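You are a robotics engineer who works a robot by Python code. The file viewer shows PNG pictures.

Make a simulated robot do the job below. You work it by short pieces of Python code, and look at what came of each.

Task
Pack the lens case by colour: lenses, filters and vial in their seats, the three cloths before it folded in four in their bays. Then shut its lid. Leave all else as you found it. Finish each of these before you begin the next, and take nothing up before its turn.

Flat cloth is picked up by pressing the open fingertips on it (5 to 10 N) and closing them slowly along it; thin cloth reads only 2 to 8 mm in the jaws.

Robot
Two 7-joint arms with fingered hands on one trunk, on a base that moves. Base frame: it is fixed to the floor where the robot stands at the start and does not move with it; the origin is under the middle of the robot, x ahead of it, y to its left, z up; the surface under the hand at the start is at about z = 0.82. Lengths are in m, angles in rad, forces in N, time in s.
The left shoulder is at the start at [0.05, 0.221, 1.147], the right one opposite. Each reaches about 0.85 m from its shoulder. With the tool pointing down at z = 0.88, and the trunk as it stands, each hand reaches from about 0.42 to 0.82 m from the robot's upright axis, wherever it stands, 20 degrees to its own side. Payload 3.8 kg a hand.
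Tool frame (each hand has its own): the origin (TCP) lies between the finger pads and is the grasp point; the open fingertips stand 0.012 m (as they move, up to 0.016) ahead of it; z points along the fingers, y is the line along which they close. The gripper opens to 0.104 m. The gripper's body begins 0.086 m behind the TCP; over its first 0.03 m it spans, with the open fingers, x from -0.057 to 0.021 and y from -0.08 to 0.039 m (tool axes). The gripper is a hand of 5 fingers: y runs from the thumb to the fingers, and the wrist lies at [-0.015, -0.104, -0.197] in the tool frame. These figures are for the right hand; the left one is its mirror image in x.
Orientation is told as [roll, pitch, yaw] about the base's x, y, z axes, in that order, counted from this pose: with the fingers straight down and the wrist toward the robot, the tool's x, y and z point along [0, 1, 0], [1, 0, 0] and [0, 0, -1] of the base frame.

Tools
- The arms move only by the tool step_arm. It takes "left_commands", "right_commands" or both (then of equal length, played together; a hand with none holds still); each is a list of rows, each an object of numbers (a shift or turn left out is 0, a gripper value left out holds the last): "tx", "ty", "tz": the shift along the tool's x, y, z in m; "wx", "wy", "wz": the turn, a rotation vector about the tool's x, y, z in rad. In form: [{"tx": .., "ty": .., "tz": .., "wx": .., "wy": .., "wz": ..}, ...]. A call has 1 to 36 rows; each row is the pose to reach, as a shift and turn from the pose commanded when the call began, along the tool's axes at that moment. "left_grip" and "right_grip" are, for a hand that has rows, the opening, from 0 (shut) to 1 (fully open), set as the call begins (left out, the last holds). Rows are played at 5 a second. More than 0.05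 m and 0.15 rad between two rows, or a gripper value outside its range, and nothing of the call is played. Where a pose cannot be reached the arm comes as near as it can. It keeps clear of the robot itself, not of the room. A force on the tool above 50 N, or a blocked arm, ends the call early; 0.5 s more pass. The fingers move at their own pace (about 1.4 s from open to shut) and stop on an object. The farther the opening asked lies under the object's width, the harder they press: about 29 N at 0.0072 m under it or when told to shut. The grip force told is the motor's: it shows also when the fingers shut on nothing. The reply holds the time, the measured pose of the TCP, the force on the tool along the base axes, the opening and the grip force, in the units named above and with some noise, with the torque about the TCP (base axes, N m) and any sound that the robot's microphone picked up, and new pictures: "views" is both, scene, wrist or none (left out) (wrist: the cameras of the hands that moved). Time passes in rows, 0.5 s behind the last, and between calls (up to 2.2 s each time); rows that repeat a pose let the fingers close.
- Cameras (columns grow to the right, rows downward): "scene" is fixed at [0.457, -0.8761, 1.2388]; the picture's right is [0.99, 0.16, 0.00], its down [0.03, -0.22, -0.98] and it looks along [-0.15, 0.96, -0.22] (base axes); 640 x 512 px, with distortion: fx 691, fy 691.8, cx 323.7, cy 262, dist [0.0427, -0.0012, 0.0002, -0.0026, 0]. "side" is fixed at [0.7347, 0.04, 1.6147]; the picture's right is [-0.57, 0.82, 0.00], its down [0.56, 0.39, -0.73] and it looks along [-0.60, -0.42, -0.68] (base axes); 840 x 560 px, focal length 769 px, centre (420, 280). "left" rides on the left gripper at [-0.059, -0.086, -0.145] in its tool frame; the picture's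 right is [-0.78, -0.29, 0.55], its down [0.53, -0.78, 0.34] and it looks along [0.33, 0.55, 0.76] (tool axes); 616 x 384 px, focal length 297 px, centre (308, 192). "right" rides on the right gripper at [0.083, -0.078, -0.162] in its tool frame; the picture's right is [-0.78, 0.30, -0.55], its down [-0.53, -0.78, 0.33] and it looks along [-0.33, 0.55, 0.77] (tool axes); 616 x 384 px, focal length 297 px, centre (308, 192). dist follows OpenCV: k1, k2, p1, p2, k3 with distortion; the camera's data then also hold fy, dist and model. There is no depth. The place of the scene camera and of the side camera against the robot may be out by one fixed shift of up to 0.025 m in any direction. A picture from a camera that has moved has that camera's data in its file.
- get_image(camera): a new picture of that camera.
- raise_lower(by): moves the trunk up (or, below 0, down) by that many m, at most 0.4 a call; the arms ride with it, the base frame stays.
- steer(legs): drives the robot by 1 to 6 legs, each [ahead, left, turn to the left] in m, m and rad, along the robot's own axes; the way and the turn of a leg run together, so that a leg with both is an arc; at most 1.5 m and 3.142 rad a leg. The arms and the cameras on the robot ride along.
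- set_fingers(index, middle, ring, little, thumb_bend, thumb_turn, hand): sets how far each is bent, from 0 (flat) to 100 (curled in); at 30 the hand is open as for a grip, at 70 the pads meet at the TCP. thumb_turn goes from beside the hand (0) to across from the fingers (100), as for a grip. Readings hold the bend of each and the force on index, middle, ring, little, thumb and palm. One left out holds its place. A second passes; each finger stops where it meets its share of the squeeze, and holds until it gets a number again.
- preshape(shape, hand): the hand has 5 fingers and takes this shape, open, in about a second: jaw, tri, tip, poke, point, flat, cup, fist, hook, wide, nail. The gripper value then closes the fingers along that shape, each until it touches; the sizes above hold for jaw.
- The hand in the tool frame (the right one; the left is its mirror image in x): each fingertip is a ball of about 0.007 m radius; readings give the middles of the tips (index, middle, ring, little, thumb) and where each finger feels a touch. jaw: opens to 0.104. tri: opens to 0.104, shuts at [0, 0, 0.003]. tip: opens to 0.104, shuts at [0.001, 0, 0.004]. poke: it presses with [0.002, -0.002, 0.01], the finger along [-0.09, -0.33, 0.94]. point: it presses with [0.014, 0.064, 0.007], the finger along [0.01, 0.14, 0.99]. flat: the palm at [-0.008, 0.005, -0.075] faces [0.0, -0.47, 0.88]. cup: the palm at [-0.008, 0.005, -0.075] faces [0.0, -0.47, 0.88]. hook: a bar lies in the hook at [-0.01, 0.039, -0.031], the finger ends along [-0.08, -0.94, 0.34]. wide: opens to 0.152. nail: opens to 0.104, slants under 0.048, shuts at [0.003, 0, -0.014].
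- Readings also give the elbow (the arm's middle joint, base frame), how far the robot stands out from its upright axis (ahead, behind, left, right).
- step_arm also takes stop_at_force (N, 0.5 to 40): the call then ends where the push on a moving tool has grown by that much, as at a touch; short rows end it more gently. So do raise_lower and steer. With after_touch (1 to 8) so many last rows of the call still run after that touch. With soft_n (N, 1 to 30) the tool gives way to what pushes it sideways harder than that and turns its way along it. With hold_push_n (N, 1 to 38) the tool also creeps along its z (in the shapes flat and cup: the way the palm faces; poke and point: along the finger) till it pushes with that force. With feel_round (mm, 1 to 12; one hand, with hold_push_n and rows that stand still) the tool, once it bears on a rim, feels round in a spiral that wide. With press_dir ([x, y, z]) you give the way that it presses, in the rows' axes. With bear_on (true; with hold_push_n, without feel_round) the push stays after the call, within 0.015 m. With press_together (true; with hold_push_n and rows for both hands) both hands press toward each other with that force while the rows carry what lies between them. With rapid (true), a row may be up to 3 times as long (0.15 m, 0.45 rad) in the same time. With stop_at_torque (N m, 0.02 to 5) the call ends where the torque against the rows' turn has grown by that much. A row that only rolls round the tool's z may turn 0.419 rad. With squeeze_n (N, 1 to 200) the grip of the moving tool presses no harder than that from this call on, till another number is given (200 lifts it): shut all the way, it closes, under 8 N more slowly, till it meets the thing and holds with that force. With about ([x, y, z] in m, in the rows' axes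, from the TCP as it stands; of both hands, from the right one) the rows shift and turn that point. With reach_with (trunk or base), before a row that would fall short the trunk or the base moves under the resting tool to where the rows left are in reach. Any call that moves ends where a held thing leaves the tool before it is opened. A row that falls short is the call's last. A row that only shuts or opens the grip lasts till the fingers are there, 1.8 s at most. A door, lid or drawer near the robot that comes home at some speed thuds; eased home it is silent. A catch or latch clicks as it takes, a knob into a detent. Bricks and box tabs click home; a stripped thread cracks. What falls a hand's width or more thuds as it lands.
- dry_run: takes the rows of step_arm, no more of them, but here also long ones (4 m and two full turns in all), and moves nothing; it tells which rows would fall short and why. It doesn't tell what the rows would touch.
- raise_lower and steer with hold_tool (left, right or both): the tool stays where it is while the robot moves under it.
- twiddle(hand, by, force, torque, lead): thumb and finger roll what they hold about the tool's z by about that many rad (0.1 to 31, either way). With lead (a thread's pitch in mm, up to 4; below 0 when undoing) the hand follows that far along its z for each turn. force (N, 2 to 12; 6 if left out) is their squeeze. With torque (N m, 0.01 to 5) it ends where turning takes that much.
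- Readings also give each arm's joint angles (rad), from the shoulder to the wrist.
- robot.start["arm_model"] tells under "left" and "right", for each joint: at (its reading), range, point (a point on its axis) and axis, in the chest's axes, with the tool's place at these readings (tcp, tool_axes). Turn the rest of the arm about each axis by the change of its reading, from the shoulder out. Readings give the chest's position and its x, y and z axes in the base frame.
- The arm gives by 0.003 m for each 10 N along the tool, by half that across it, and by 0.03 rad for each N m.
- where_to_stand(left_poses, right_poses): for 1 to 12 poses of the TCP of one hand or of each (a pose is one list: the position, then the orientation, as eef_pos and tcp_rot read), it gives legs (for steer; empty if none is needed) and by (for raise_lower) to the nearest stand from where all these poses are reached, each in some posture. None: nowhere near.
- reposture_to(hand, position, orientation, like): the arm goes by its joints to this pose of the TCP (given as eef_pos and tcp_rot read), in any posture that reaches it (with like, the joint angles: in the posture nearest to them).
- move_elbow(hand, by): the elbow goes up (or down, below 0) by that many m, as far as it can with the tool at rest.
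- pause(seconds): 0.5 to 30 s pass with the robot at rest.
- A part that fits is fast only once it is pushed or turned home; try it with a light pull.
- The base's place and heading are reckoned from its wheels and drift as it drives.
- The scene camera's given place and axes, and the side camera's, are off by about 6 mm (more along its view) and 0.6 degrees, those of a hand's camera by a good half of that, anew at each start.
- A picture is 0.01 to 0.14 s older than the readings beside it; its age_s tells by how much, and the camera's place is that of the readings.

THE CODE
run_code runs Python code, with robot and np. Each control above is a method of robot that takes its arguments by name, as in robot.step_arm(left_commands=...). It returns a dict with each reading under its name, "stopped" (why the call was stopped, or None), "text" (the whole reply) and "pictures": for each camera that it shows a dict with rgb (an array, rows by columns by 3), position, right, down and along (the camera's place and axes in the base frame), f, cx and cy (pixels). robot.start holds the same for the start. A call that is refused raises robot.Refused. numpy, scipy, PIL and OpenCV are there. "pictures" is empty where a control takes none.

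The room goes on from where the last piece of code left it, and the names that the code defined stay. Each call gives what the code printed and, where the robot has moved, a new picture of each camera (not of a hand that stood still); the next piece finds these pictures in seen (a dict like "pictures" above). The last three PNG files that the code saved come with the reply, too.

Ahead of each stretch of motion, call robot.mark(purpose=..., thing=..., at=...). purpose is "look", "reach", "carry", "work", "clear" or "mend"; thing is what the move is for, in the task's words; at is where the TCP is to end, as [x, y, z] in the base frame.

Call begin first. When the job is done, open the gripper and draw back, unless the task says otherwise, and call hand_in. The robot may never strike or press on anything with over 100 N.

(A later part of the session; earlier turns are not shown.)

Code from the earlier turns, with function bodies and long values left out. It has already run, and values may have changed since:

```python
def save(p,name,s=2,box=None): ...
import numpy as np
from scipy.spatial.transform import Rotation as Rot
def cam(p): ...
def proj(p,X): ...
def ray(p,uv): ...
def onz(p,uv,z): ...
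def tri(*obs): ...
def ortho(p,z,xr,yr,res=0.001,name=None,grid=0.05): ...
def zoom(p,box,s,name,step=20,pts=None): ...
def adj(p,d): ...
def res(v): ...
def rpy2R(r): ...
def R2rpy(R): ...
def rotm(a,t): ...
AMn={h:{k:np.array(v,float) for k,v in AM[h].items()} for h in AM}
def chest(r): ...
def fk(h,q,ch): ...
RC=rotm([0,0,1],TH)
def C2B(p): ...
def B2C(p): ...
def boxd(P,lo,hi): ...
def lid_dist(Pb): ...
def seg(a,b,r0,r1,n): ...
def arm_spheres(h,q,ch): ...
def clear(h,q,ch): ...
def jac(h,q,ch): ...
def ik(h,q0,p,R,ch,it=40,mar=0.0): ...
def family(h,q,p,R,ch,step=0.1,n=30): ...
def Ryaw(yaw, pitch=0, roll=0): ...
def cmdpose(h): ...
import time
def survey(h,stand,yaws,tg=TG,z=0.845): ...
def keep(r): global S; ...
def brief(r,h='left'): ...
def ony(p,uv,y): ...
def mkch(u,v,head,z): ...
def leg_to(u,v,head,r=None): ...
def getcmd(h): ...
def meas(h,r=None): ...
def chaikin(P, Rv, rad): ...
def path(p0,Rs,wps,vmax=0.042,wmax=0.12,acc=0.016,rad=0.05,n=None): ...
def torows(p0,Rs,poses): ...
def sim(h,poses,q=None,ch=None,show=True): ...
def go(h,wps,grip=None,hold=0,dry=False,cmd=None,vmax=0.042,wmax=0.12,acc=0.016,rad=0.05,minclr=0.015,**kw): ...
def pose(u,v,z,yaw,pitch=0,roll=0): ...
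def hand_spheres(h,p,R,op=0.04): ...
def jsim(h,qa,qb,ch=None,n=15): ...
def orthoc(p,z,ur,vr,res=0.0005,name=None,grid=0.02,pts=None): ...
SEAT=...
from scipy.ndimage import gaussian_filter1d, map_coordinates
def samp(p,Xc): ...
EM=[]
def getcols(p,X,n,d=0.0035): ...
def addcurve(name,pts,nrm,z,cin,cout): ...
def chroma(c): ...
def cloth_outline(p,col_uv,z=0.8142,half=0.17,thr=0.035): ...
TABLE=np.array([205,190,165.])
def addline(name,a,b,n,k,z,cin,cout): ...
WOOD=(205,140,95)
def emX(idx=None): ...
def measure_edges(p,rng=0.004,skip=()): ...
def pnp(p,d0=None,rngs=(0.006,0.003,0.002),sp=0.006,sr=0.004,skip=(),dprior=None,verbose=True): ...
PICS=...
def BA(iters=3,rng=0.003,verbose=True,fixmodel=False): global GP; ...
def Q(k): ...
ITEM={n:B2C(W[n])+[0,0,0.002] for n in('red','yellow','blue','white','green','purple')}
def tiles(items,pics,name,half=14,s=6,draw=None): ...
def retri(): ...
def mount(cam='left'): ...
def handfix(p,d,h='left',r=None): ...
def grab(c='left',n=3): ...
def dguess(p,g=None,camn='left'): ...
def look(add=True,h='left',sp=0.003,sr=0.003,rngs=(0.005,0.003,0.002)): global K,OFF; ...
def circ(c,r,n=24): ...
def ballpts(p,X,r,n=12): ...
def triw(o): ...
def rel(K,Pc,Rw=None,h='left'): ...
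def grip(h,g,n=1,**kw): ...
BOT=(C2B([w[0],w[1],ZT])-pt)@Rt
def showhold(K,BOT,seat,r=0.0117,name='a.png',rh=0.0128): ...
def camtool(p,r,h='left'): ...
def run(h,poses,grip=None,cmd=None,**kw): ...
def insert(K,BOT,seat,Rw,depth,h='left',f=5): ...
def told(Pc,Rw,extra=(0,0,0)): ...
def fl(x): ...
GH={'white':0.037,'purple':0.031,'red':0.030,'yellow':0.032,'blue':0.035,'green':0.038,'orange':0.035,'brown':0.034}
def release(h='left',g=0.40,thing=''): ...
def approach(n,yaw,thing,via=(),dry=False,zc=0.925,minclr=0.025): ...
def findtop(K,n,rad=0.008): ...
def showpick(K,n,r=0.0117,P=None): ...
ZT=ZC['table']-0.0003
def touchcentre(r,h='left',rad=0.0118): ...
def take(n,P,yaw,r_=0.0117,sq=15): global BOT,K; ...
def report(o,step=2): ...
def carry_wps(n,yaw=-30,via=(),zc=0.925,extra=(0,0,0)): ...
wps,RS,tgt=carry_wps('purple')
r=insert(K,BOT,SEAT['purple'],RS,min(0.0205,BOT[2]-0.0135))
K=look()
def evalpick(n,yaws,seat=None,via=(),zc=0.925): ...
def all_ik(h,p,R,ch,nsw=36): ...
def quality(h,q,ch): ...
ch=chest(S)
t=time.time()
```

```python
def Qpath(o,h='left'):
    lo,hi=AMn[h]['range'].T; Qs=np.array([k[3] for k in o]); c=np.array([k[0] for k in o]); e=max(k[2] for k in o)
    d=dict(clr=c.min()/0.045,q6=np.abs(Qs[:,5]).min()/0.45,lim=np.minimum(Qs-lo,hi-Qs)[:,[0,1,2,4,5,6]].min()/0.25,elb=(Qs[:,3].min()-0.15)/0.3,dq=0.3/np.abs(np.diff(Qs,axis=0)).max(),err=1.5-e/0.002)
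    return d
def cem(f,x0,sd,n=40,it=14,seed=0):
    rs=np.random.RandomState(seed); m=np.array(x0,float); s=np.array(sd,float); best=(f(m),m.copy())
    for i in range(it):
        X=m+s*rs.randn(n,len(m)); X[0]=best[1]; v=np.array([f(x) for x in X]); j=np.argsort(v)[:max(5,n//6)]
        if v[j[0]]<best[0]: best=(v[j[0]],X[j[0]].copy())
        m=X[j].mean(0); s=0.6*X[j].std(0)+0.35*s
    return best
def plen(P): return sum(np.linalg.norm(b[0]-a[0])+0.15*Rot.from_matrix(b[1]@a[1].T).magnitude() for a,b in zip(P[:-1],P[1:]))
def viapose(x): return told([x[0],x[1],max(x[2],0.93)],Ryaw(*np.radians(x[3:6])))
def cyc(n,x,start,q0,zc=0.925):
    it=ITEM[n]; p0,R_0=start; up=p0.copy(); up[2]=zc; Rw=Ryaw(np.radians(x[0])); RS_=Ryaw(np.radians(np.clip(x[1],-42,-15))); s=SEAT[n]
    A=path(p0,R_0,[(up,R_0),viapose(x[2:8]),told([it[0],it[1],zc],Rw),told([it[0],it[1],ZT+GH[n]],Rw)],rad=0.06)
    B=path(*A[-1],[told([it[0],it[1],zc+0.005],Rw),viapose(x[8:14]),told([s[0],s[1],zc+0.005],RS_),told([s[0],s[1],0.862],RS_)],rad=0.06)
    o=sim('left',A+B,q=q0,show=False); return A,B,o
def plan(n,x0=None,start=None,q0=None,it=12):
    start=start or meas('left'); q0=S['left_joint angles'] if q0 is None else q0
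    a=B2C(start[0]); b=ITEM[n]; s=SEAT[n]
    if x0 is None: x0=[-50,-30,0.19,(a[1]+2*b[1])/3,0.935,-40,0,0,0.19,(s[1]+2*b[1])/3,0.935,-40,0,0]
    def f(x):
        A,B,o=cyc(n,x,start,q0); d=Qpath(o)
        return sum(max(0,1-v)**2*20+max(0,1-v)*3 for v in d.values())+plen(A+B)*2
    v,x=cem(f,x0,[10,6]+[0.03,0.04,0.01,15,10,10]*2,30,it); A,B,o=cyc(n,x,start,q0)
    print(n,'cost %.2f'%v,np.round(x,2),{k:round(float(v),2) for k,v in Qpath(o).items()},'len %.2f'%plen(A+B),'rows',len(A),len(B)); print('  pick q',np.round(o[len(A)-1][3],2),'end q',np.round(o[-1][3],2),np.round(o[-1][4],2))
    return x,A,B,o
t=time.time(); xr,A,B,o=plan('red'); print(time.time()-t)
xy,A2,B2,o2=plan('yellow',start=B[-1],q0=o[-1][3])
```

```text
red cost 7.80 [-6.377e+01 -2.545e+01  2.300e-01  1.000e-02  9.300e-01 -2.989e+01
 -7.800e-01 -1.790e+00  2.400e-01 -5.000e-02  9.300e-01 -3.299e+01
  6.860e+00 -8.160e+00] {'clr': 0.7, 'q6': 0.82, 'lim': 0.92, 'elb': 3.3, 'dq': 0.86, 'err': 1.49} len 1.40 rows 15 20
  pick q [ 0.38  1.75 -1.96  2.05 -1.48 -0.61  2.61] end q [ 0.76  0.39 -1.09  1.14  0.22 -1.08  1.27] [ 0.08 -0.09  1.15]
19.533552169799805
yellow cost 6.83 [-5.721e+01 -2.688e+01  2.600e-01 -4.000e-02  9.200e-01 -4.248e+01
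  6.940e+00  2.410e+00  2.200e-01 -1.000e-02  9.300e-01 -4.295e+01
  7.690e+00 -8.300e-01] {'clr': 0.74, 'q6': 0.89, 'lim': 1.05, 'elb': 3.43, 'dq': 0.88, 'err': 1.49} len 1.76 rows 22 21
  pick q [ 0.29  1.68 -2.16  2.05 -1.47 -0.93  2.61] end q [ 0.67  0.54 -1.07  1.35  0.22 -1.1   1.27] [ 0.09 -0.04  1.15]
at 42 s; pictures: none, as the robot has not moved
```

```python
def jpath(h,qa,qb,ch=None,n=13,show=True):
    ch=ch or chest(S); o=[]
    for t in np.linspace(0,1,n):
        q=np.array(qa)*(1-t)+np.array(qb)*t; p,R,_,_=fk(h,q,ch); c=clear(h,q,ch); o.append((c[0],c[1],B2C(p),np.degrees(np.arccos(-R[2,2]))))
    if show:
        for k in o: print('  clr %.3f(%d)'%k[:2],np.round(k[2],3),'tilt %.0f'%k[3])
    return o
def fam_at(Pc,yaw,seed,h='left'):
    p,R=told(Pc,Ryaw(np.radians(yaw))); q,e=ik(h,seed,p,R,chest(S),60); return family(h,q,p,R,chest(S),0.2,8)
Fr=fam_at([0.062,0.055,0.925],-60,[0.38,1.75,-1.96,2.05,-1.48,-0.61,2.61]); Fs=fam_at([0.212,-0.467,0.905],-30,[0.76,0.39,-1.09,1.14,0.22,-1.08,1.27])
for F_ in(Fr,Fs):
    for k in F_: print(np.round(k,2),np.round(B2C(fk('left',k,chest(S))[2][3]),2),'%.3f'%clear('left',k,chest(S))[0])
    print()
jpath('left',Fr[len(Fr)//2],Fs[3]);
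```

```text
[ 1.07  2.31 -2.34  2.3  -2.   -0.12  2.89] [-0.07  0.28  1.42] 0.067
[ 1.01  2.28 -2.31  2.3  -1.86 -0.16  2.78] [-0.06  0.28  1.42] 0.067
[ 0.93  2.23 -2.27  2.3  -1.75 -0.23  2.7 ] [-0.04  0.27  1.43] 0.067
[ 0.81  2.17 -2.2   2.3  -1.66 -0.31  2.66] [-0.02  0.26  1.43] 0.067
[ 0.67  2.12 -2.12  2.3  -1.6  -0.39  2.65] [0.01 0.25 1.44] 0.067
[ 0.53  2.08 -2.02  2.3  -1.55 -0.46  2.65] [0.02 0.23 1.44] 0.067
[ 0.38  2.05 -1.91  2.3  -1.52 -0.53  2.65] [0.04 0.22 1.44] 0.067
[ 0.23  2.03 -1.8   2.3  -1.49 -0.6   2.66] [0.06 0.21 1.45] 0.067
[ 0.08  2.02 -1.69  2.3  -1.46 -0.66  2.67] [0.07 0.2  1.45] 0.067
[-0.07  2.02 -1.58  2.3  -1.43 -0.72  2.68] [0.08 0.18 1.44] 0.067
[-0.22  2.02 -1.46  2.3  -1.41 -0.78  2.7 ] [0.1  0.17 1.44] 0.067
[-0.37  2.03 -1.35  2.3  -1.38 -0.84  2.71] [0.11 0.15 1.44] 0.067
[-0.52  2.05 -1.24  2.3  -1.36 -0.9   2.73] [0.12 0.14 1.44] 0.067
[-0.67  2.08 -1.13  2.3  -1.33 -0.97  2.75] [0.13 0.12 1.43] 0.067
[-0.82  2.12 -1.03  2.3  -1.3  -1.04  2.77] [0.14 0.1  1.42] 0.067

[ 1.49  0.42 -2.21  1.29  0.83 -0.83  1.75] [ 0.13 -0.13  1.3 ] 0.090
[ 1.41  0.47 -2.07  1.29  0.77 -0.88  1.68] [ 0.14 -0.12  1.29] 0.090
[ 1.32  0.5  -1.93  1.29  0.7  -0.93  1.61] [ 0.14 -0.11  1.27] 0.090
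[ 1.23  0.52 -1.79  1.29  0.64 -0.98  1.54] [ 0.13 -0.1   1.25] 0.090
[ 1.14  0.54 -1.64  1.29  0.57 -1.02  1.47] [ 0.13 -0.09  1.23] 0.090
[ 1.05  0.54 -1.5   1.29  0.51 -1.05  1.4 ] [ 0.12 -0.08  1.21] 0.090
[ 0.96  0.52 -1.36  1.29  0.44 -1.09  1.33] [ 0.12 -0.08  1.2 ] 0.090
[ 0.87  0.5  -1.21  1.29  0.37 -1.12  1.25] [ 0.1  -0.08  1.18] 0.076
[ 0.78  0.47 -1.07  1.29  0.29 -1.14  1.17] [ 0.09 -0.07  1.16] 0.057
[ 0.7   0.42 -0.94  1.29  0.22 -1.16  1.09] [ 0.08 -0.07  1.14] 0.036
[ 0.63  0.37 -0.8   1.29  0.14 -1.17  1.01] [ 0.06 -0.07  1.13] 0.015
[ 0.57  0.3  -0.67  1.29  0.06 -1.18  0.92] [ 0.04 -0.08  1.12] -0.006
[ 0.51  0.22 -0.55  1.29 -0.03 -1.18  0.83] [ 0.02 -0.08  1.11] -0.027
[ 0.47  0.14 -0.42  1.29 -0.12 -1.18  0.74] [ 0.   -0.09  1.1 ] -0.049
[ 0.44  0.05 -0.3   1.29 -0.2  -1.16  0.65] [-0.02 -0.1   1.09] -0.055
[ 0.41 -0.04 -0.19  1.29 -0.29 -1.14  0.56] [-0.04 -0.11  1.09] -0.055
[ 0.4  -0.14 -0.07  1.29 -0.38 -1.11  0.47] [-0.06 -0.13  1.09] -0.055

  clr 0.067(47) [0.06  0.061 0.925] tilt 0
  clr 0.040(47) [0.094 0.038 0.899] tilt 4
  clr 0.007(47) [0.127 0.011 0.876] tilt 7
  clr -0.003(47) [ 0.157 -0.021  0.855] tilt 9
  clr 0.019(47) [ 0.186 -0.058  0.838] tilt 11
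  clr 0.041(47) [ 0.21  -0.099  0.825] tilt 12
  clr 0.060(47) [ 0.231 -0.144  0.818] tilt 12
  clr 0.077(47) [ 0.246 -0.193  0.816] tilt 11
  clr 0.091(47) [ 0.255 -0.244  0.821] tilt 10
  clr 0.099(47) [ 0.257 -0.298  0.832] tilt 8
  clr 0.103(47) [ 0.252 -0.352  0.85 ] tilt 6
  clr 0.100(47) [ 0.238 -0.406  0.875] tilt 3
  clr 0.090(47) [ 0.217 -0.459  0.905] tilt 0
at 42 s; pictures: none, as the robot has not moved
```

```python
def cyc(n,x,start,q0,ch=None,zc=0.925):
    it=ITEM[n]; p0,R_0=start; up=p0.copy(); up[2]=max(zc,p0[2]+0.002); Rw=Ryaw(np.radians(x[0])); RS_=Ryaw(np.radians(np.clip(x[1],-42,-15))); s=SEAT[n]
    A=path(p0,R_0,[(up,R_0),viapose(x[2:8]),told([it[0],it[1],zc],Rw),told([it[0],it[1],ZT+GH[n]],Rw)],rad=0.06)
    B=path(*A[-1],[told([it[0],it[1],zc+0.005],Rw),viapose(x[8:14]),told([s[0],s[1],zc+0.005],RS_),told([s[0],s[1],0.862],RS_)],rad=0.06)
    o=sim('left',A+B,q=q0,ch=ch,show=False); return A,B,o
def plan(n,x0=None,start=None,q0=None,it=12,ch=None):
    start=start or meas('left'); q0=S['left_joint angles'] if q0 is None else q0
    a=B2C(start[0]); b=ITEM[n]; s=SEAT[n]
    if x0 is None: x0=[-50,-30,0.22,(a[1]+2*b[1])/3,0.935,-40,0,0,0.22,(s[1]+2*b[1])/3,0.935,-40,0,0]
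    def f(x):
        A,B,o=cyc(n,x,start,q0,ch); d=Qpath(o)
        return sum(max(0,1-v)**2*20+max(0,1-v)*3 for v in d.values())+plen(A+B)*2
    v,x=cem(f,x0,[10,6]+[0.03,0.04,0.01,15,10,10]*2,30,it); A,B,o=cyc(n,x,start,q0,ch)
    i=int(np.argmin([k[0] for k in o]))
    print(n,'cost %.2f'%v,np.round(x,2).tolist(),{k:round(float(v),2) for k,v in Qpath(o).items()},'len %.2f'%plen(A+B),'rows',len(A),len(B),'minclr row',i,'sph',o[i][1]); print('  pick q',np.round(o[len(A)-1][3],2),'end q',np.round(o[-1][3],2),np.round(o[-1][4],2),'end clr %.3f'%o[-1][0])
    return x,A,B,o
ch=chest(S); ch2=(ch[0]+[0,0,0.038],ch[1]); p0,R_0=meas('left')
x1,A,B,o=plan('red',xr,start=(p0+[0,0,0.038],R_0),ch=ch2)
x2,A2,B2,o2=plan('yellow',xy,start=B[-1],q0=o[-1][3],ch=ch2)
x3,A3,B3,o3=plan('blue',start=B2[-1],q0=o2[-1][3],ch=ch2,it=16)
```

```text
red cost 2.97 [-71.29, -32.84, 0.25, 0.05, 0.93, -24.11, -2.91, 6.17, 0.24, -0.01, 0.93, -44.19, 10.97, 3.19] {'clr': 1.09, 'q6': 1.07, 'lim': 1.03, 'elb': 2.89, 'dq': 1.04, 'err': 1.49} len 1.48 rows 17 21 minclr row 10 sph 47
  pick q [ 0.04  1.62 -1.63  1.89 -1.6  -0.61  2.67] end q [ 0.76  0.37 -1.16  1.02  0.25 -0.89  1.2 ] [ 0.07 -0.09  1.19] end clr 0.052
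yellow cost 3.74 [-64.66, -28.55, 0.31, -0.02, 0.91, -36.61, 7.95, 8.07, 0.24, 0.01, 0.93, -41.05, 6.64, 3.25] {'clr': 1.02, 'q6': 1.08, 'lim': 1.1, 'elb': 3.05, 'dq': 1.02, 'err': 1.49} len 1.87 rows 24 22 minclr row 16 sph 47
  pick q [-0.02  1.56 -1.83  1.9  -1.52 -0.9   2.61] end q [ 0.65  0.49 -1.09  1.22  0.19 -0.98  1.27] [ 0.08 -0.05  1.18] end clr 0.050
blue cost 43.88 [-94.44, -32.13, 0.25, 0.01, 0.94, -36.73, -12.96, 9.4, 0.24, 0.05, 0.95, -33.42, 2.37, -0.84] {'clr': 1.22, 'q6': 0.2, 'lim': 0.0, 'elb': 3.25, 'dq': 0.78, 'err': 1.49} len 2.10 rows 24 24 minclr row 0 sph 12
  pick q [ 1.89  2.53 -2.57  1.12 -0.87  1.18  0.66] end q [ 0.94  0.71 -1.64  1.39  0.35 -0.87  1.57] [ 0.13 -0.03  1.24] end clr 0.083
at 42 s; pictures: none, as the robot has not moved
```

```python
release(thing='purple 16x eyepiece lens')
r=keep(robot.raise_lower(by=0.038)); brief(r); print(r['chest axes'])
def approach2(n,x,thing,zc=0.925,dry=False):
    it=ITEM[n]; Rw=Ryaw(np.radians(x[0])); p0,R_0=meas('left'); up=p0.copy(); up[2]=max(zc,p0[2]+0.002); hz=it[2]+0.03
    wps=[(up,R_0),viapose(x[2:8]),told([it[0],it[1],zc],Rw),told([it[0],it[1],hz],Rw)]
    if dry: o=go('left',wps,dry=True,rad=0.06); print({k:round(float(v),2) for k,v in Qpath(o).items()}); return o
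    robot.mark(purpose='reach',thing=thing,at=fl(told([it[0],it[1],ZT+GH[n]],Rw)[0]))
    return go('left',wps,rad=0.06,grip=0.44,minclr=0.03)
approach2('red',x1,'',dry=True)
approach2('red',x1,'red 4x lens')
K=look(); P=findtop(K,'red'); showpick(K,'red'); zoom(K['p'],(0,0,616,384),2,'b.png',0,K['M'][:,1:3]);
```

```text
t 43.8 stop None | uvz [ 0.2123 -0.1972  0.8629] rot [0.009, -0.002, -0.641] F [0.1, 0.0, 0.6] w 0.043 g 0.0
   q [0.173, 1.199, -0.89, 1.929, 0.18, -0.895, 1.442] elbow [0.097 0.15  1.222] lid clr 0.080(47) chest [0.079, -0.1399, 1.345]
   tips [[-0.0099, 0.0282, 0.0046], [0.0093, 0.0293, 0.0039], [0.0253, -0.0067, -0.0577], [0.0357, -0.0082, -0.0615], [-0.0001, -0.0293, 0.0038]] ff [0.0, 1.0, 0.0, 0.1, 0.0, 0.1]
t 44.9 stop None | uvz [ 0.212  -0.1976  0.8998] rot [0.009, -0.002, -0.644] F [-0.3, 0.3, -0.5] w 0.0427 g 0.0
   q [-0.159, 1.002, -0.452, 1.92, 0.168, -0.93, 1.166] elbow [0.051 0.164 1.213] lid clr 0.083(47) chest [0.0781, -0.1389, 1.383]
[[0.5763, -0.8172, -0.0005], [0.8172, 0.5763, 0.0003], [0.0, -0.0006, 1.0]]
sim: n 16 min clr 0.049 (sph 47) row 10 max err 0.0000 q end [-0.4   1.77 -1.24  2.03 -1.55 -0.68  2.67] elbow end [0.103 0.185 1.407]
every row is in reach
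{'clr': 1.08, 'q6': 1.22, 'lim': 1.01, 'elb': 6.01, 'dq': 0.6, 'err': 1.49}
t 48.6 stop None | uvz [0.0594 0.0621 0.8866] rot [0.002, 0.002, -1.363] F [-0.3, 0.3, -0.5] w 0.0451 g 0.1
   q [-0.403, 1.768, -1.239, 2.037, -1.541, -0.679, 2.66] elbow [0.103 0.185 1.406] lid clr 0.065(43) chest [0.0785, -0.1384, 1.3825]
   sim q [-0.399  1.767 -1.243  2.032 -1.55  -0.677  2.67 ] rows 16
pnp n 33 med res 0.11 px d [  1.9   0.    0.  -14.3   1.5  -2.8] sd [1.2 1.9 1.9 3.8 3.8 3.4]
true tcp [0.0632 0.0585 0.884 ] true-told [ 3.7 -3.6 -2.6] tool z in case [ 0.0013 -0.0076 -1.    ]
top [0.0613 0.0561 0.8571] shift mm [-0.7  0.8  0. ] size mm [5.  4.8]
at 49 s; pictures: scene, right, left, side, a.png, b.png
```

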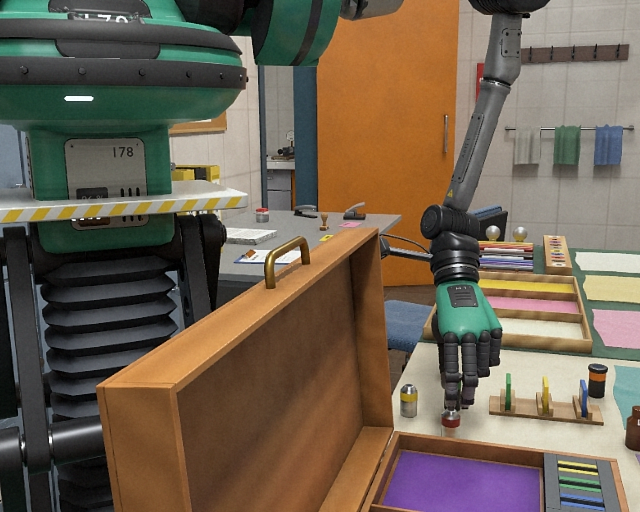

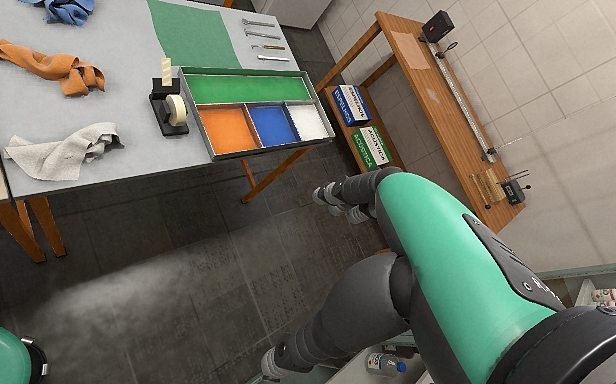

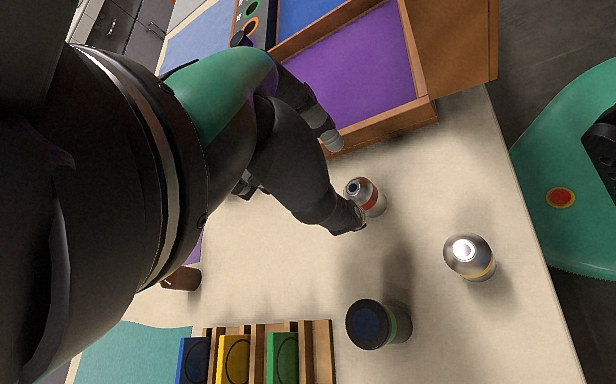

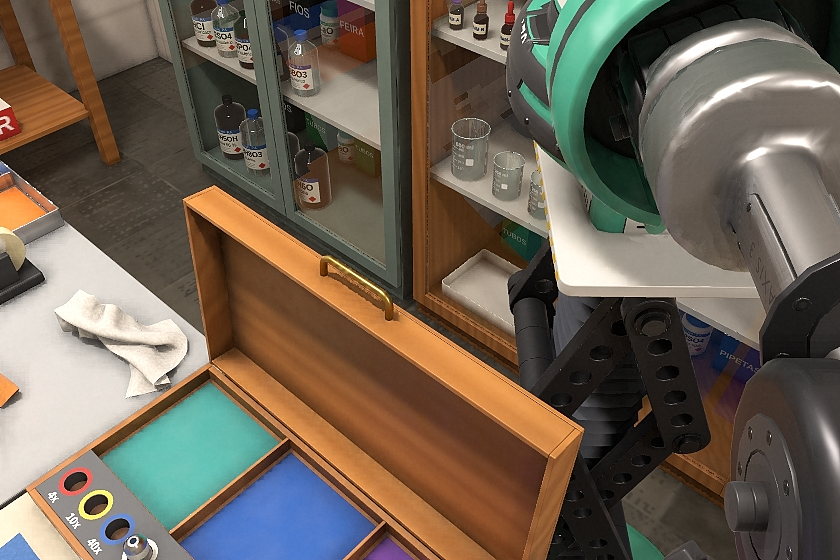

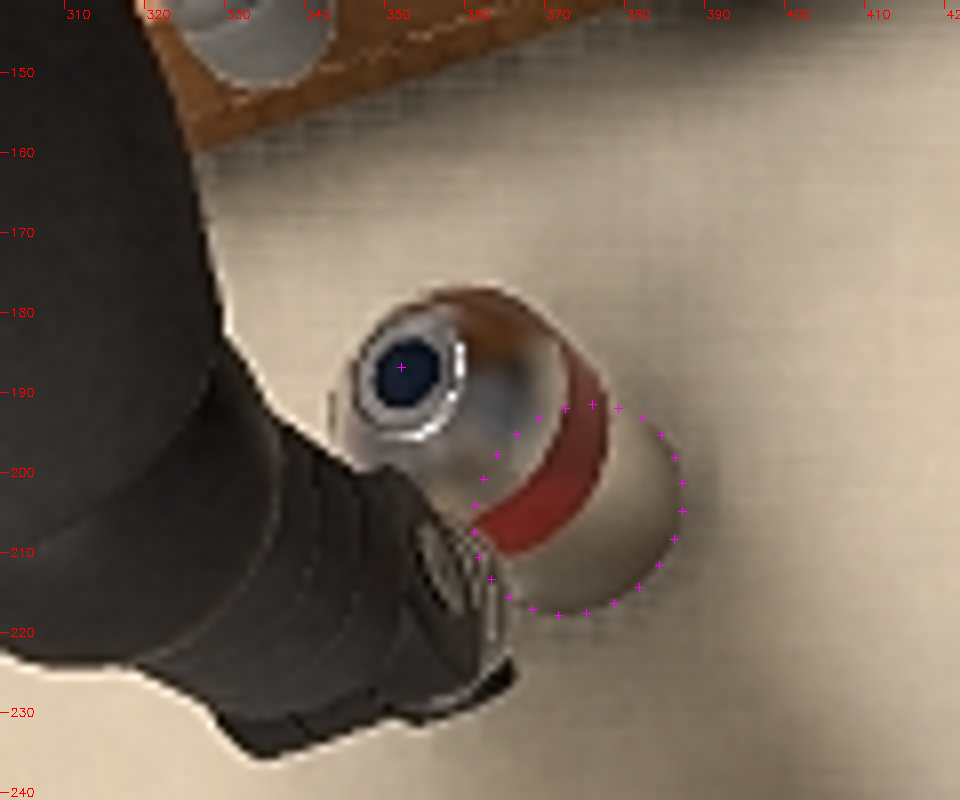

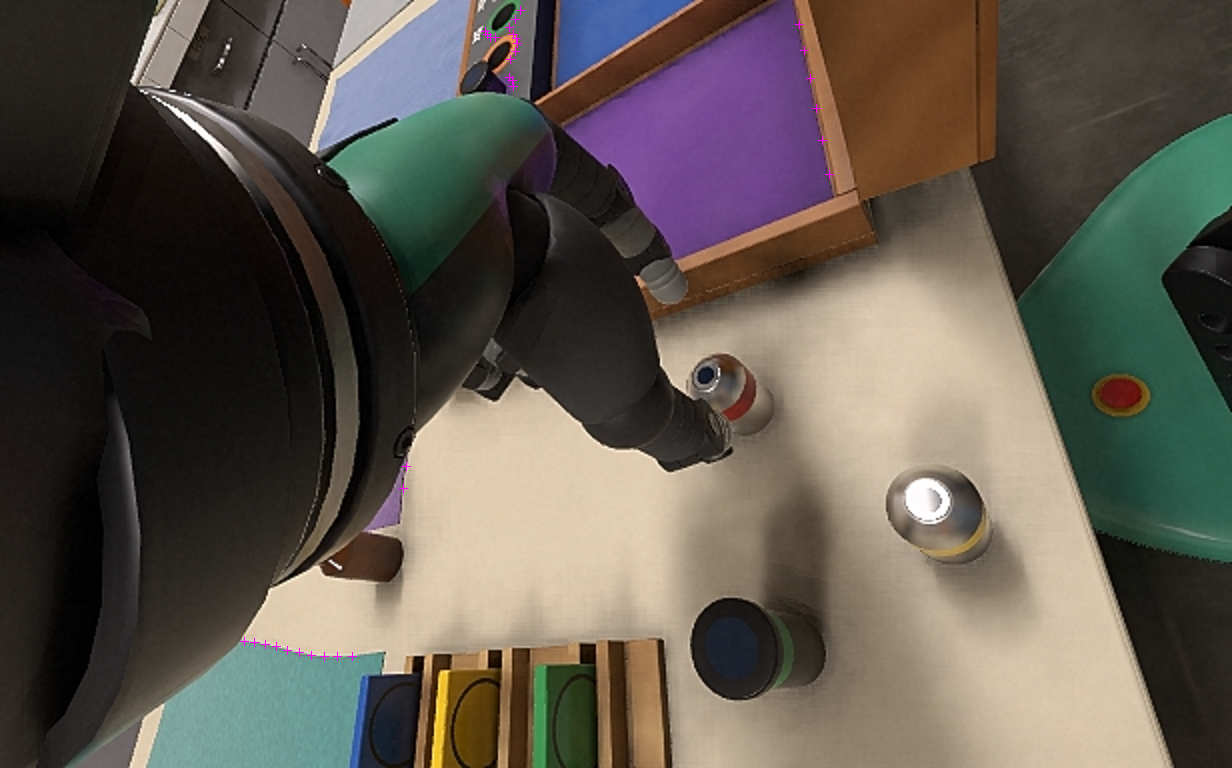

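```python
def planB(s,x0,zc=0.925,it=12,yawr=(-42,-15),zend=0.862):
    p0,R_0=meas('left'); up=p0.copy(); up[2]=zc+0.005
    def mk(x):
        RS_=Ryaw(np.radians(np.clip(x[0],*yawr)))
        B=path(p0,R_0,[(up,R_0),viapose(x[1:7]),told([s[0],s[1],zc+0.005],RS_),told([s[0],s[1],zend],RS_)],rad=0.06); return B,sim('left',B,show=False)
    def f(x):
        B,o=mk(x); d=Qpath(o); return sum(max(0,1-v)**2*20+max(0,1-v)*3 for v in d.values())+plen(B)*2
    v,x=cem(f,x0,[5,0.03,0.04,0.01,12,8,8],30,it); x[0]=np.clip(x[0],*yawr); B,o=mk(x); i=int(np.argmin([k[0] for k in o]))
    print('cost %.2f'%v,np.round(x,2).tolist(),{k:round(float(v),2) for k,v in Qpath(o).items()},'len %.2f'%plen(B),'rows',len(B),'minclr row',i,'sph',o[i][1],'end q',np.round(o[-1][3],2),np.round(o[-1][4],2),'end clr %.3f'%o[-1][0])
    return x
def carry2(n,x,thing,zc=0.925,extra=(0,0,0),r_=0.0117,rh=0.0133,vmax=0.042):
    global RS,K
    RS=Ryaw(np.radians(x[0])); tgt=SEAT[n]+[0,0,0.011]-RC.T@RS@BOT; p0,R_0=meas('left'); up=p0.copy(); up[2]=zc+max(0.005,BOT[2]-0.03); t2=tgt.copy(); t2[2]=up[2]
    xv=np.array(x[1:7]); xv[2]=max(xv[2],up[2])
    robot.mark(purpose='carry',thing=thing,at=fl(told(tgt-[0,0,0.03],RS)[0]))
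    r=go('left',[(up,R_0),viapose(xv),told(t2,RS,extra),told(tgt,RS,extra)],rad=0.06,minclr=0.03,vmax=vmax)
    K=look(); showhold(K,BOT,SEAT[n],r_,rh=rh); print(r['left_touch']); return r
r=take('red',(ITEM['red']*2+P)/3,x1[0])
xb=planB(SEAT['red'],np.r_[x1[1],x1[8:14]])
```

```text
t 49.6 stop None | uvz [0.0583 0.059  0.8489] rot [0.002, 0.011, -1.361] F [-0.4, -0.1, -0.5] w 0.0451 g 0.1
   q [-0.391, 1.632, -1.211, 1.922, -1.541, -0.614, 2.632] elbow [0.095 0.196 1.37 ] lid clr 0.060(43) chest [0.0784, -0.1384, 1.3825]
   sim q [-0.394  1.631 -1.21   1.919 -1.547 -0.615  2.631] rows 4
t 51.1 stop None | uvz [0.0586 0.0589 0.8494] rot [0.003, 0.011, -1.361] F [-0.4, -0.5, 0.4] w 0.0143 g 9.7
   q [-0.391, 1.635, -1.211, 1.923, -1.539, -0.616, 2.63] elbow [0.095 0.196 1.37 ] lid clr 0.061(34) chest [0.0783, -0.1386, 1.3825]
   tips [[-0.0081, 0.0122, 0.0049], [0.0092, 0.0156, 0.004], [0.025, -0.0069, -0.0565], [0.0357, -0.0082, -0.0615], [0.0, -0.0207, 0.004]] ff [1.6, 0.0, 0.0, 0.1, 1.3, 0.0]
pnp n 21 med res 0.16 px d [ 0.8 -2.6  2.  -5.6  0.7 -1.8] sd [1.4 2.  1.3 3.3 3.  5.4]
true tcp [0.0617 0.0541 0.8479] true-told [ 3.1 -4.8 -1.5] tool z in case [-0.0011  0.01   -0.9999]
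bottom in tool (if unmoved) [ 0.4 -1.1 31.7] touch centre None [[-0.006, 0.0065, 0.0049], None, None, None, [0.0, -0.0142, 0.0039]]
cost 2.17 [-42.0, 0.25, 0.01, 0.93, -30.76, 23.89, 3.8] {'clr': 0.93, 'q6': 1.4, 'lim': 1.01, 'elb': 2.93, 'dq': 1.29, 'err': 1.49} len 0.94 rows 23 minclr row 6 sph 47 end q [ 0.69  0.38 -1.04  1.03  0.28 -0.8   0.94] [ 0.07 -0.08  1.18] end clr 0.042
at 51 s; pictures: scene, left, side, a.png
```

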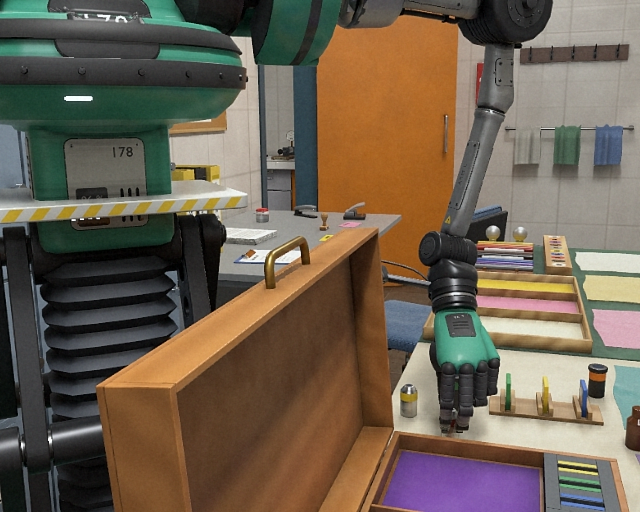

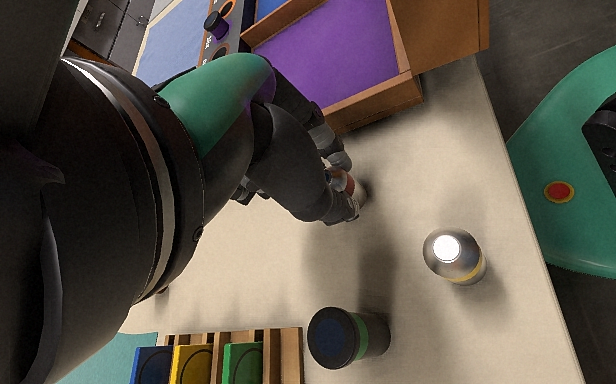

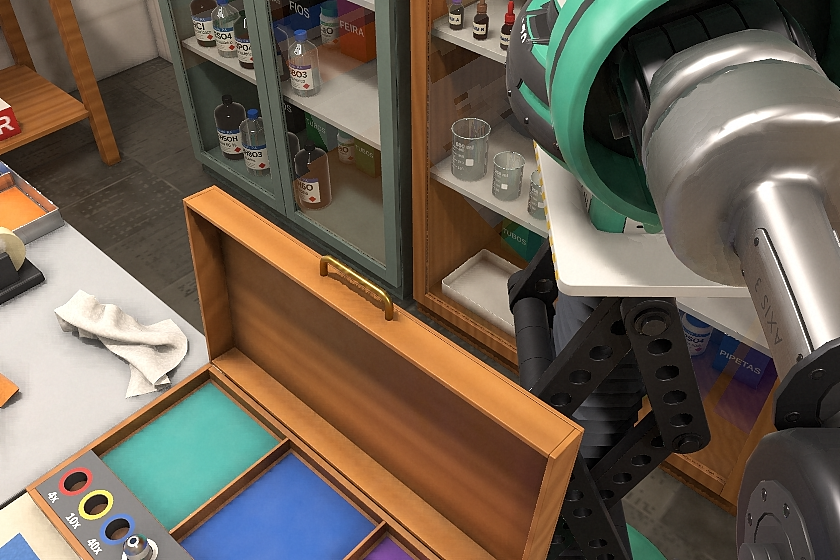

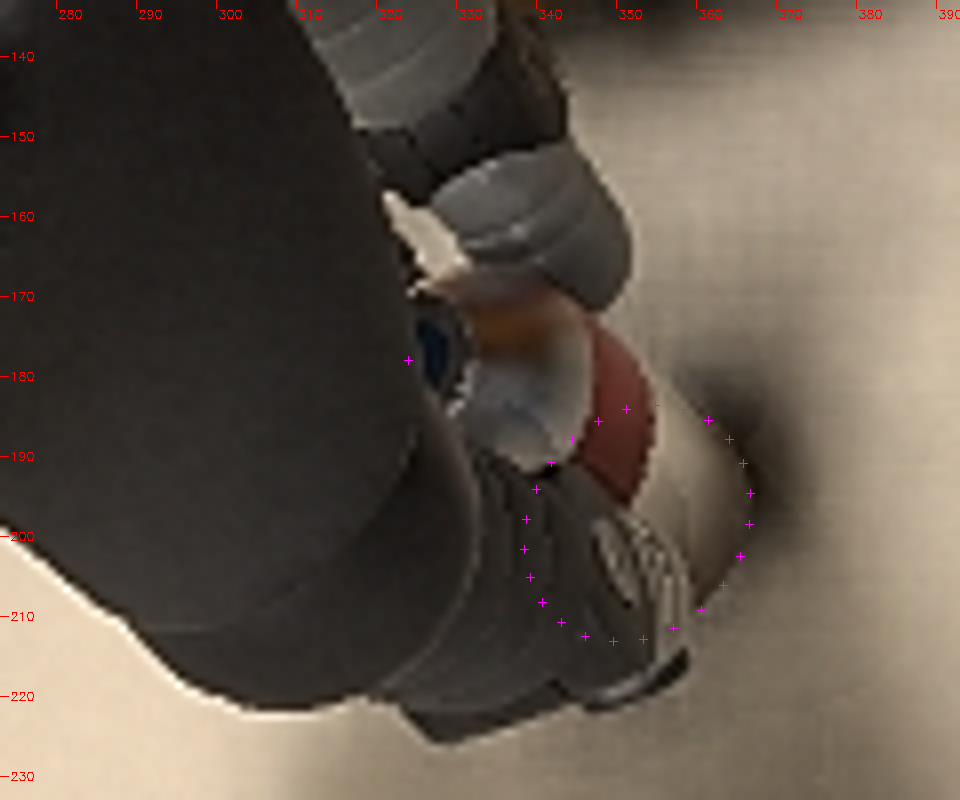

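```python
r=carry2('red',xb,'red 4x lens',extra=(0,0,-0.001)); print(r['left_fingertips'],r['left_finger forces'])
```

```text
t 56.0 stop None | uvz [ 0.2173 -0.4598  0.8909] rot [0.004, 0.002, -0.855] F [0.7, 0.2, -0.9] w 0.0126 g 15.2
   q [0.707, 0.422, -1.026, 1.134, 0.312, -0.883, 0.92] elbow [ 0.076 -0.073  1.183] lid clr 0.054(12) chest [0.0786, -0.1384, 1.3832]
   sim q [ 0.704  0.422 -1.022  1.137  0.308 -0.883  0.926] rows 22
pnp n 22 med res 0.12 px d [-11.8  -6.7   4.3  -3.7  -2.4  -7.6] sd [0.8 0.8 1.3 2.8 2.7 3. ]
true tcp [ 0.2094 -0.4696  0.8916] true-told [-7.9 -9.8  0.7] tool z in case [ 0.0018  0.0045 -1.    ]
bottom-seat mm [-2.8 -1.7 13.4]
[[-0.0059, 0.007, 0.0036], [0.0062, 0.0098, 0.0039], None, None, [-0.0003, -0.0134, 0.0031]]
[[-0.0103, 0.0093, 0.0039], [0.008, 0.0131, 0.0035], [0.0249, -0.0038, -0.0661], [0.0367, -0.0058, -0.0708], [-0.0006, -0.0175, 0.0029]] [7.5, 13.3, 0.1, 0.0, 15.4, 0.0]
at 56 s; pictures: scene, left, side, a.png
```

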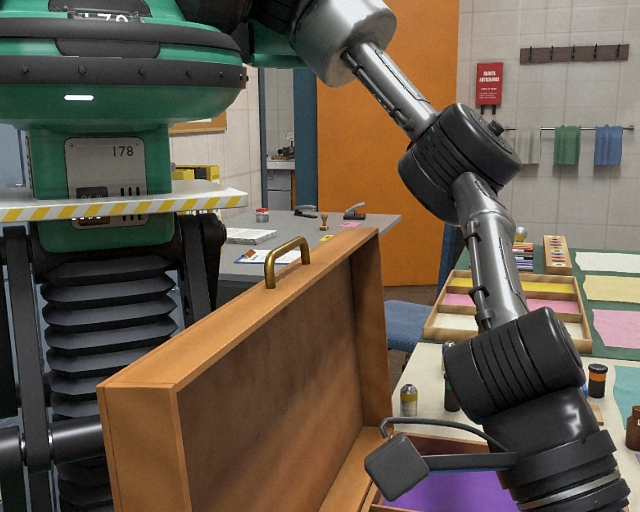

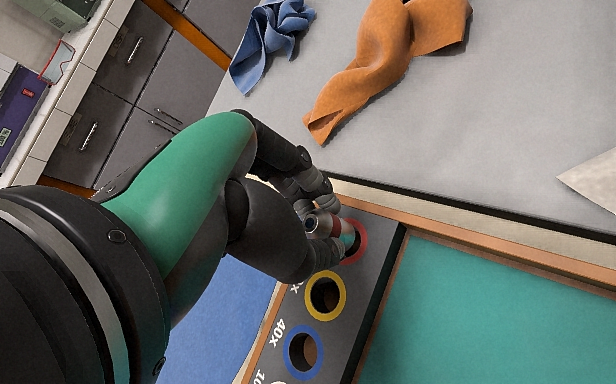

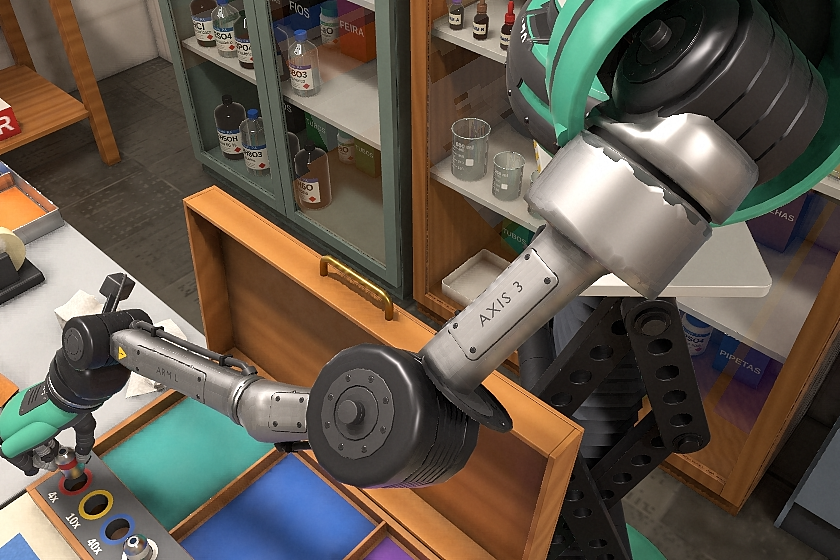

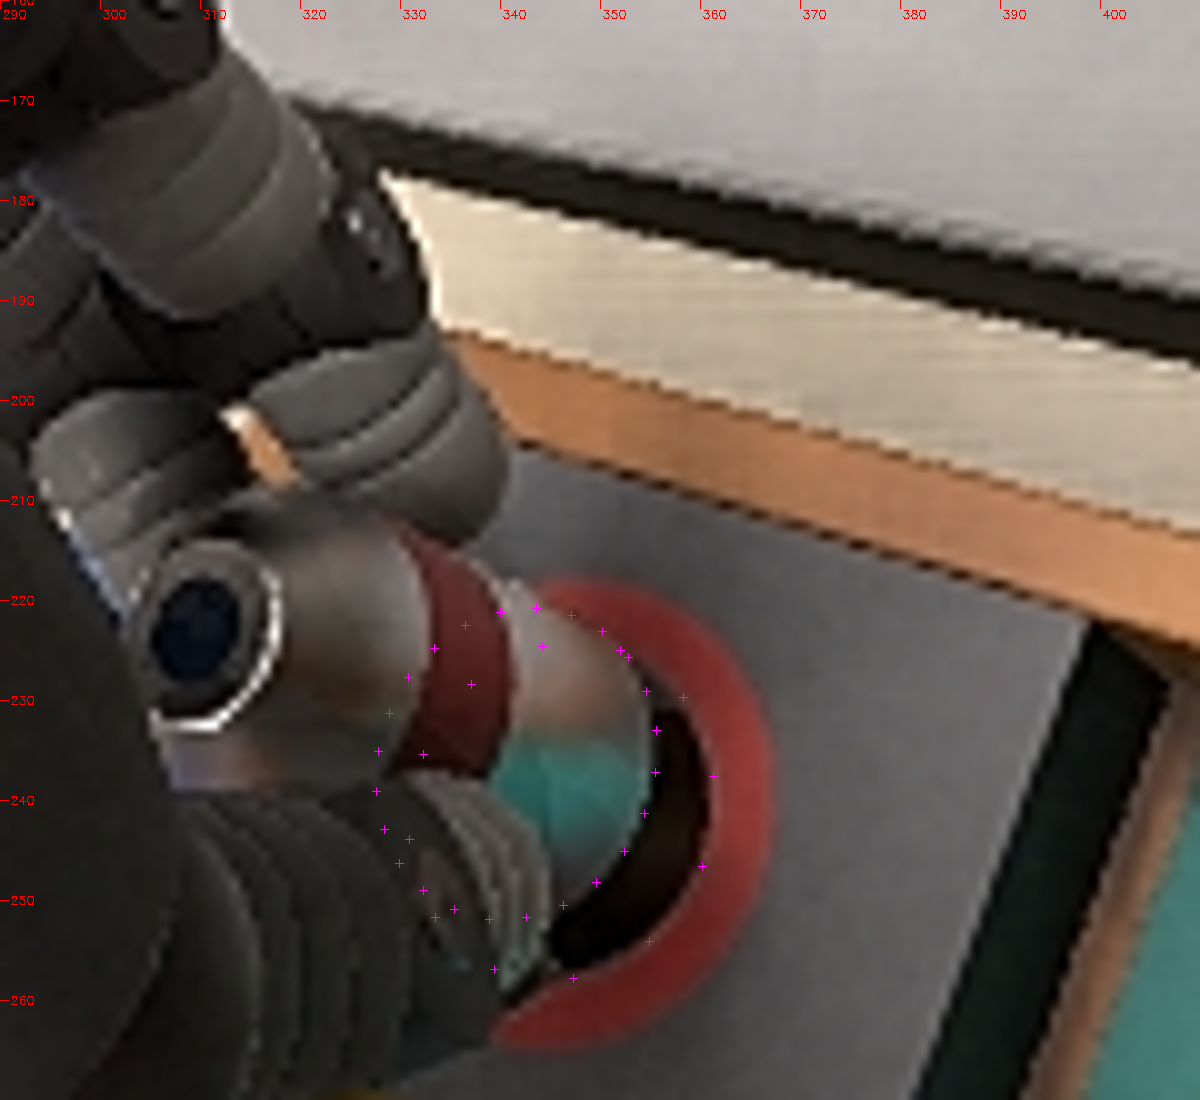

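```python
import inspect
def measure_edges(p,rng=0.004,skip=()):
    X,N=emX(); cin=np.array([e['cin'] for e in EM]); cout=np.array([e['cout'] for e in EM])
    a=proj(p,C2B(X)); b=proj(p,C2B(X+N*0.001)); T=np.cross(N,[0,0,1]); t=proj(p,C2B(X+T*0.001))-a
    t/=np.linalg.norm(t,axis=1)[:,None]+1e-9; nn=np.stack([t[:,1],-t[:,0]],1); sc=((b-a)*nn).sum(1); nn*=np.sign(sc)[:,None]; sc=np.abs(sc)*1000+1e-6
    K_=61; span=rng+3.5/sc; s=np.linspace(-1,1,K_)[None]*span[:,None]
    cs=[samp(p,X[:,None]+N[:,None]*s[...,None]+T[:,None]*(k*0.7/sc)[:,None,None]) for k in(-1,0,1)]
    c=np.mean([k[0] for k in cs],0); ok=cs[1][1].all(1); out=[]
    ch_=lambda x:x/(x.sum()+5)
    for i in np.where(ok&(sc>150))[0]:
        if any(EM[i]['name'].startswith(k) for k in skip): continue
        dpx=2*span[i]/(K_-1)*sc[i]; d=cin[i]-cout[i]; nd=np.linalg.norm(d); g=-gaussian_filter1d(c[i]@d/nd,0.7/dpx,order=1)/dpx
        m=np.abs(s[i])<=rng; j=int(np.argmax(np.where(m,g,-1e9)))
        if j<1 or j>K_-2 or g[j]<0.09*nd or g[j]<max(g[j-1],g[j+1]): continue
        k=int(np.ceil(2.0/dpx)); ci=c[i][max(j-k,0)]; co=c[i][min(j+k,K_-1)]
        ga,gb=ci.sum()/cin[i].sum(),co.sum()/cout[i].sum()
        def near(x,y):
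            a_,b_=ch_(x)-1/3,ch_(y)-1/3; nb=np.linalg.norm(b_)
            if nb<0.07: return np.linalg.norm(a_-b_)<0.06
            al=a_@b_/nb**2; return 0.55<al<2.1 and np.linalg.norm(a_-al*b_)<0.06
        if not(near(ci,cin[i]) and near(co,cout[i]) and 0.4<ga<1.45 and 0.4<gb<1.45 and 0.6<ga/gb<1.6): continue
        dj=0.5*(g[j-1]-g[j+1])/(g[j-1]-2*g[j]+g[j+1]-1e-9); so=s[i][j]+dj*(s[i][1]-s[i][0])
        out.append((i,*proj(p,C2B((X[i]+N[i]*so)[None]))[0],*nn[i]))
    return np.array(out).reshape(-1,5)
addline('right',(0.02,-0.5008),(0.245,-0.5008),(0,-1),12,'wall',WOOD,TABLE)
addline('tf_r',(0.02,-0.4895),(0.165,-0.4895),(0,-1),8,'floor',(85,165,150),(150,110,85))
addline('tf_f',(0.172,-0.345),(0.172,-0.485),(1,0),8,'floor',(85,165,150),(150,110,85))
addline('bf_f',(0.172,-0.18),(0.172,-0.32),(1,0),8,'floor',(60,100,190),(150,110,90))
addline('tright',(0.0,-0.521),(0.55,-0.521),(0,-1),20,'table',TABLE,(45,45,42))
addline('near',(-0.041,0.40),(-0.041,0.02),(-1,0),20,'table',TABLE,(62,58,54))
addline('tleft',(0.0,0.418),(0.55,0.418),(0,1),20,'table',TABLE,(45,50,45))
print(B2C(onz(Q(PICS[-2]),(487,88),0.8163)),B2C(onz(Q(PICS[-2]),(585,383),0.8163)),B2C(onz(Q(PICS[2]),(309,383),0.8163)),B2C(onz(Q(K),(400,198),0.8163)))
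BA(2,0.004,False); BA(2,0.002); K['tool']=handfix(K['p'],K['d'],r=K['S']); print(); showhold(K,BOT,SEAT['red'],0.0117,rh=0.0133)
zoom(K['p'],(0,0,616,384),2,'b.png',0,K['M'][:,1:3])
sd=adj(grab('side'),PICS[6]['d']); b=B2C(K['tool'][0]+K['tool'][1]@BOT)
zoom(sd,(30,420,130,520),9,'c.png',10,np.vstack([proj(sd,C2B(circ(b,0.0117,12))),proj(sd,C2B(circ(SEAT['red'],0.0186,12)))]));
```

```text
[-0.03903447 -0.01886151  0.8163    ] [-0.03842877  0.17575132  0.8163    ] [0.01844286 0.43046707 0.8163    ] [ 0.19583825 -0.5177494   0.8163    ]
n 2382 med 0.072 {'table': np.float64(0.8181), 'foam': np.float64(0.8478), 'wall': np.float64(0.8469), 'floor': np.float64(0.8275)}
mount left [  0.9  -0.1  -5.6  -0.1  -4.9 -10.1]
mount right [-2.2 -0.5  4.2  0.3  6.4  2.9]
odo 1 [  1.7  -0.8 -14.3]
left 191 own [ 0.  -0.5  0.8  4.1  2.3  0.3]
right 346 own [ 0.2  0.2 -1.2 -1.1 -0.9 -0.7]
left 250 own [-0.8 -0.8  0.9  3.8  2.5 -1.6]
right 367 own [ 0.7  0.1 -0.7 -0.1 -0.8 -0.8]
left 222 own [0.1 0.4 1.1 0.1 1.3 1.4]
scene 52 own [-0.7  1.9 -1.8  6.3 10.8  3.2]
side 88 own [-0.3 -0.7  1.8 -1.5  1.4  4.9]
left 49 own [ 0.  -0.4  0.6 -0.6 -0.2 -0.7]
left 37 own [ 0.4 -0.5  1.1 -1.1 -0.  -1.1]
left 179 own [-0.3 -0.3  0.4 -0.2 -4.3 -0.4]
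left 130 own [-0.2 -0.4  0.4 -0.1 -3.8 -0.8]
left 95 own [ 2.5  0.1 -2.2  1.7  0.6 -0.4]
left 160 own [-0.1  1.1 -1.4 -3.3  3.1  3. ]
left 119 own [-0.4  0.8 -1.5 -3.2  2.3  2.5]
left 37 own [ 1.   0.4 -1.  -3.7  2.5  4.3]
left 60 own [-3.2 -1.2  2.5  0.4  0.2 -3.3]
red [ 0.2124 -0.4665] r 0.0185; yellow [ 0.2122 -0.4224] r 0.0185; blue [ 0.212  -0.3784] r 0.0185; white [ 0.2118 -0.3344] r 0.0185; green [ 0.2116 -0.2903] r 0.0180; orange [ 0.2115 -0.2462] r 0.0181; purple [ 0.2113 -0.2021] r 0.0181; brown [ 0.2111 -0.1582] r 0.0194; 
bottom-seat mm [-2.3 -2.1 13.9]
at 56 s; pictures: a.png, b.png, c.png
```

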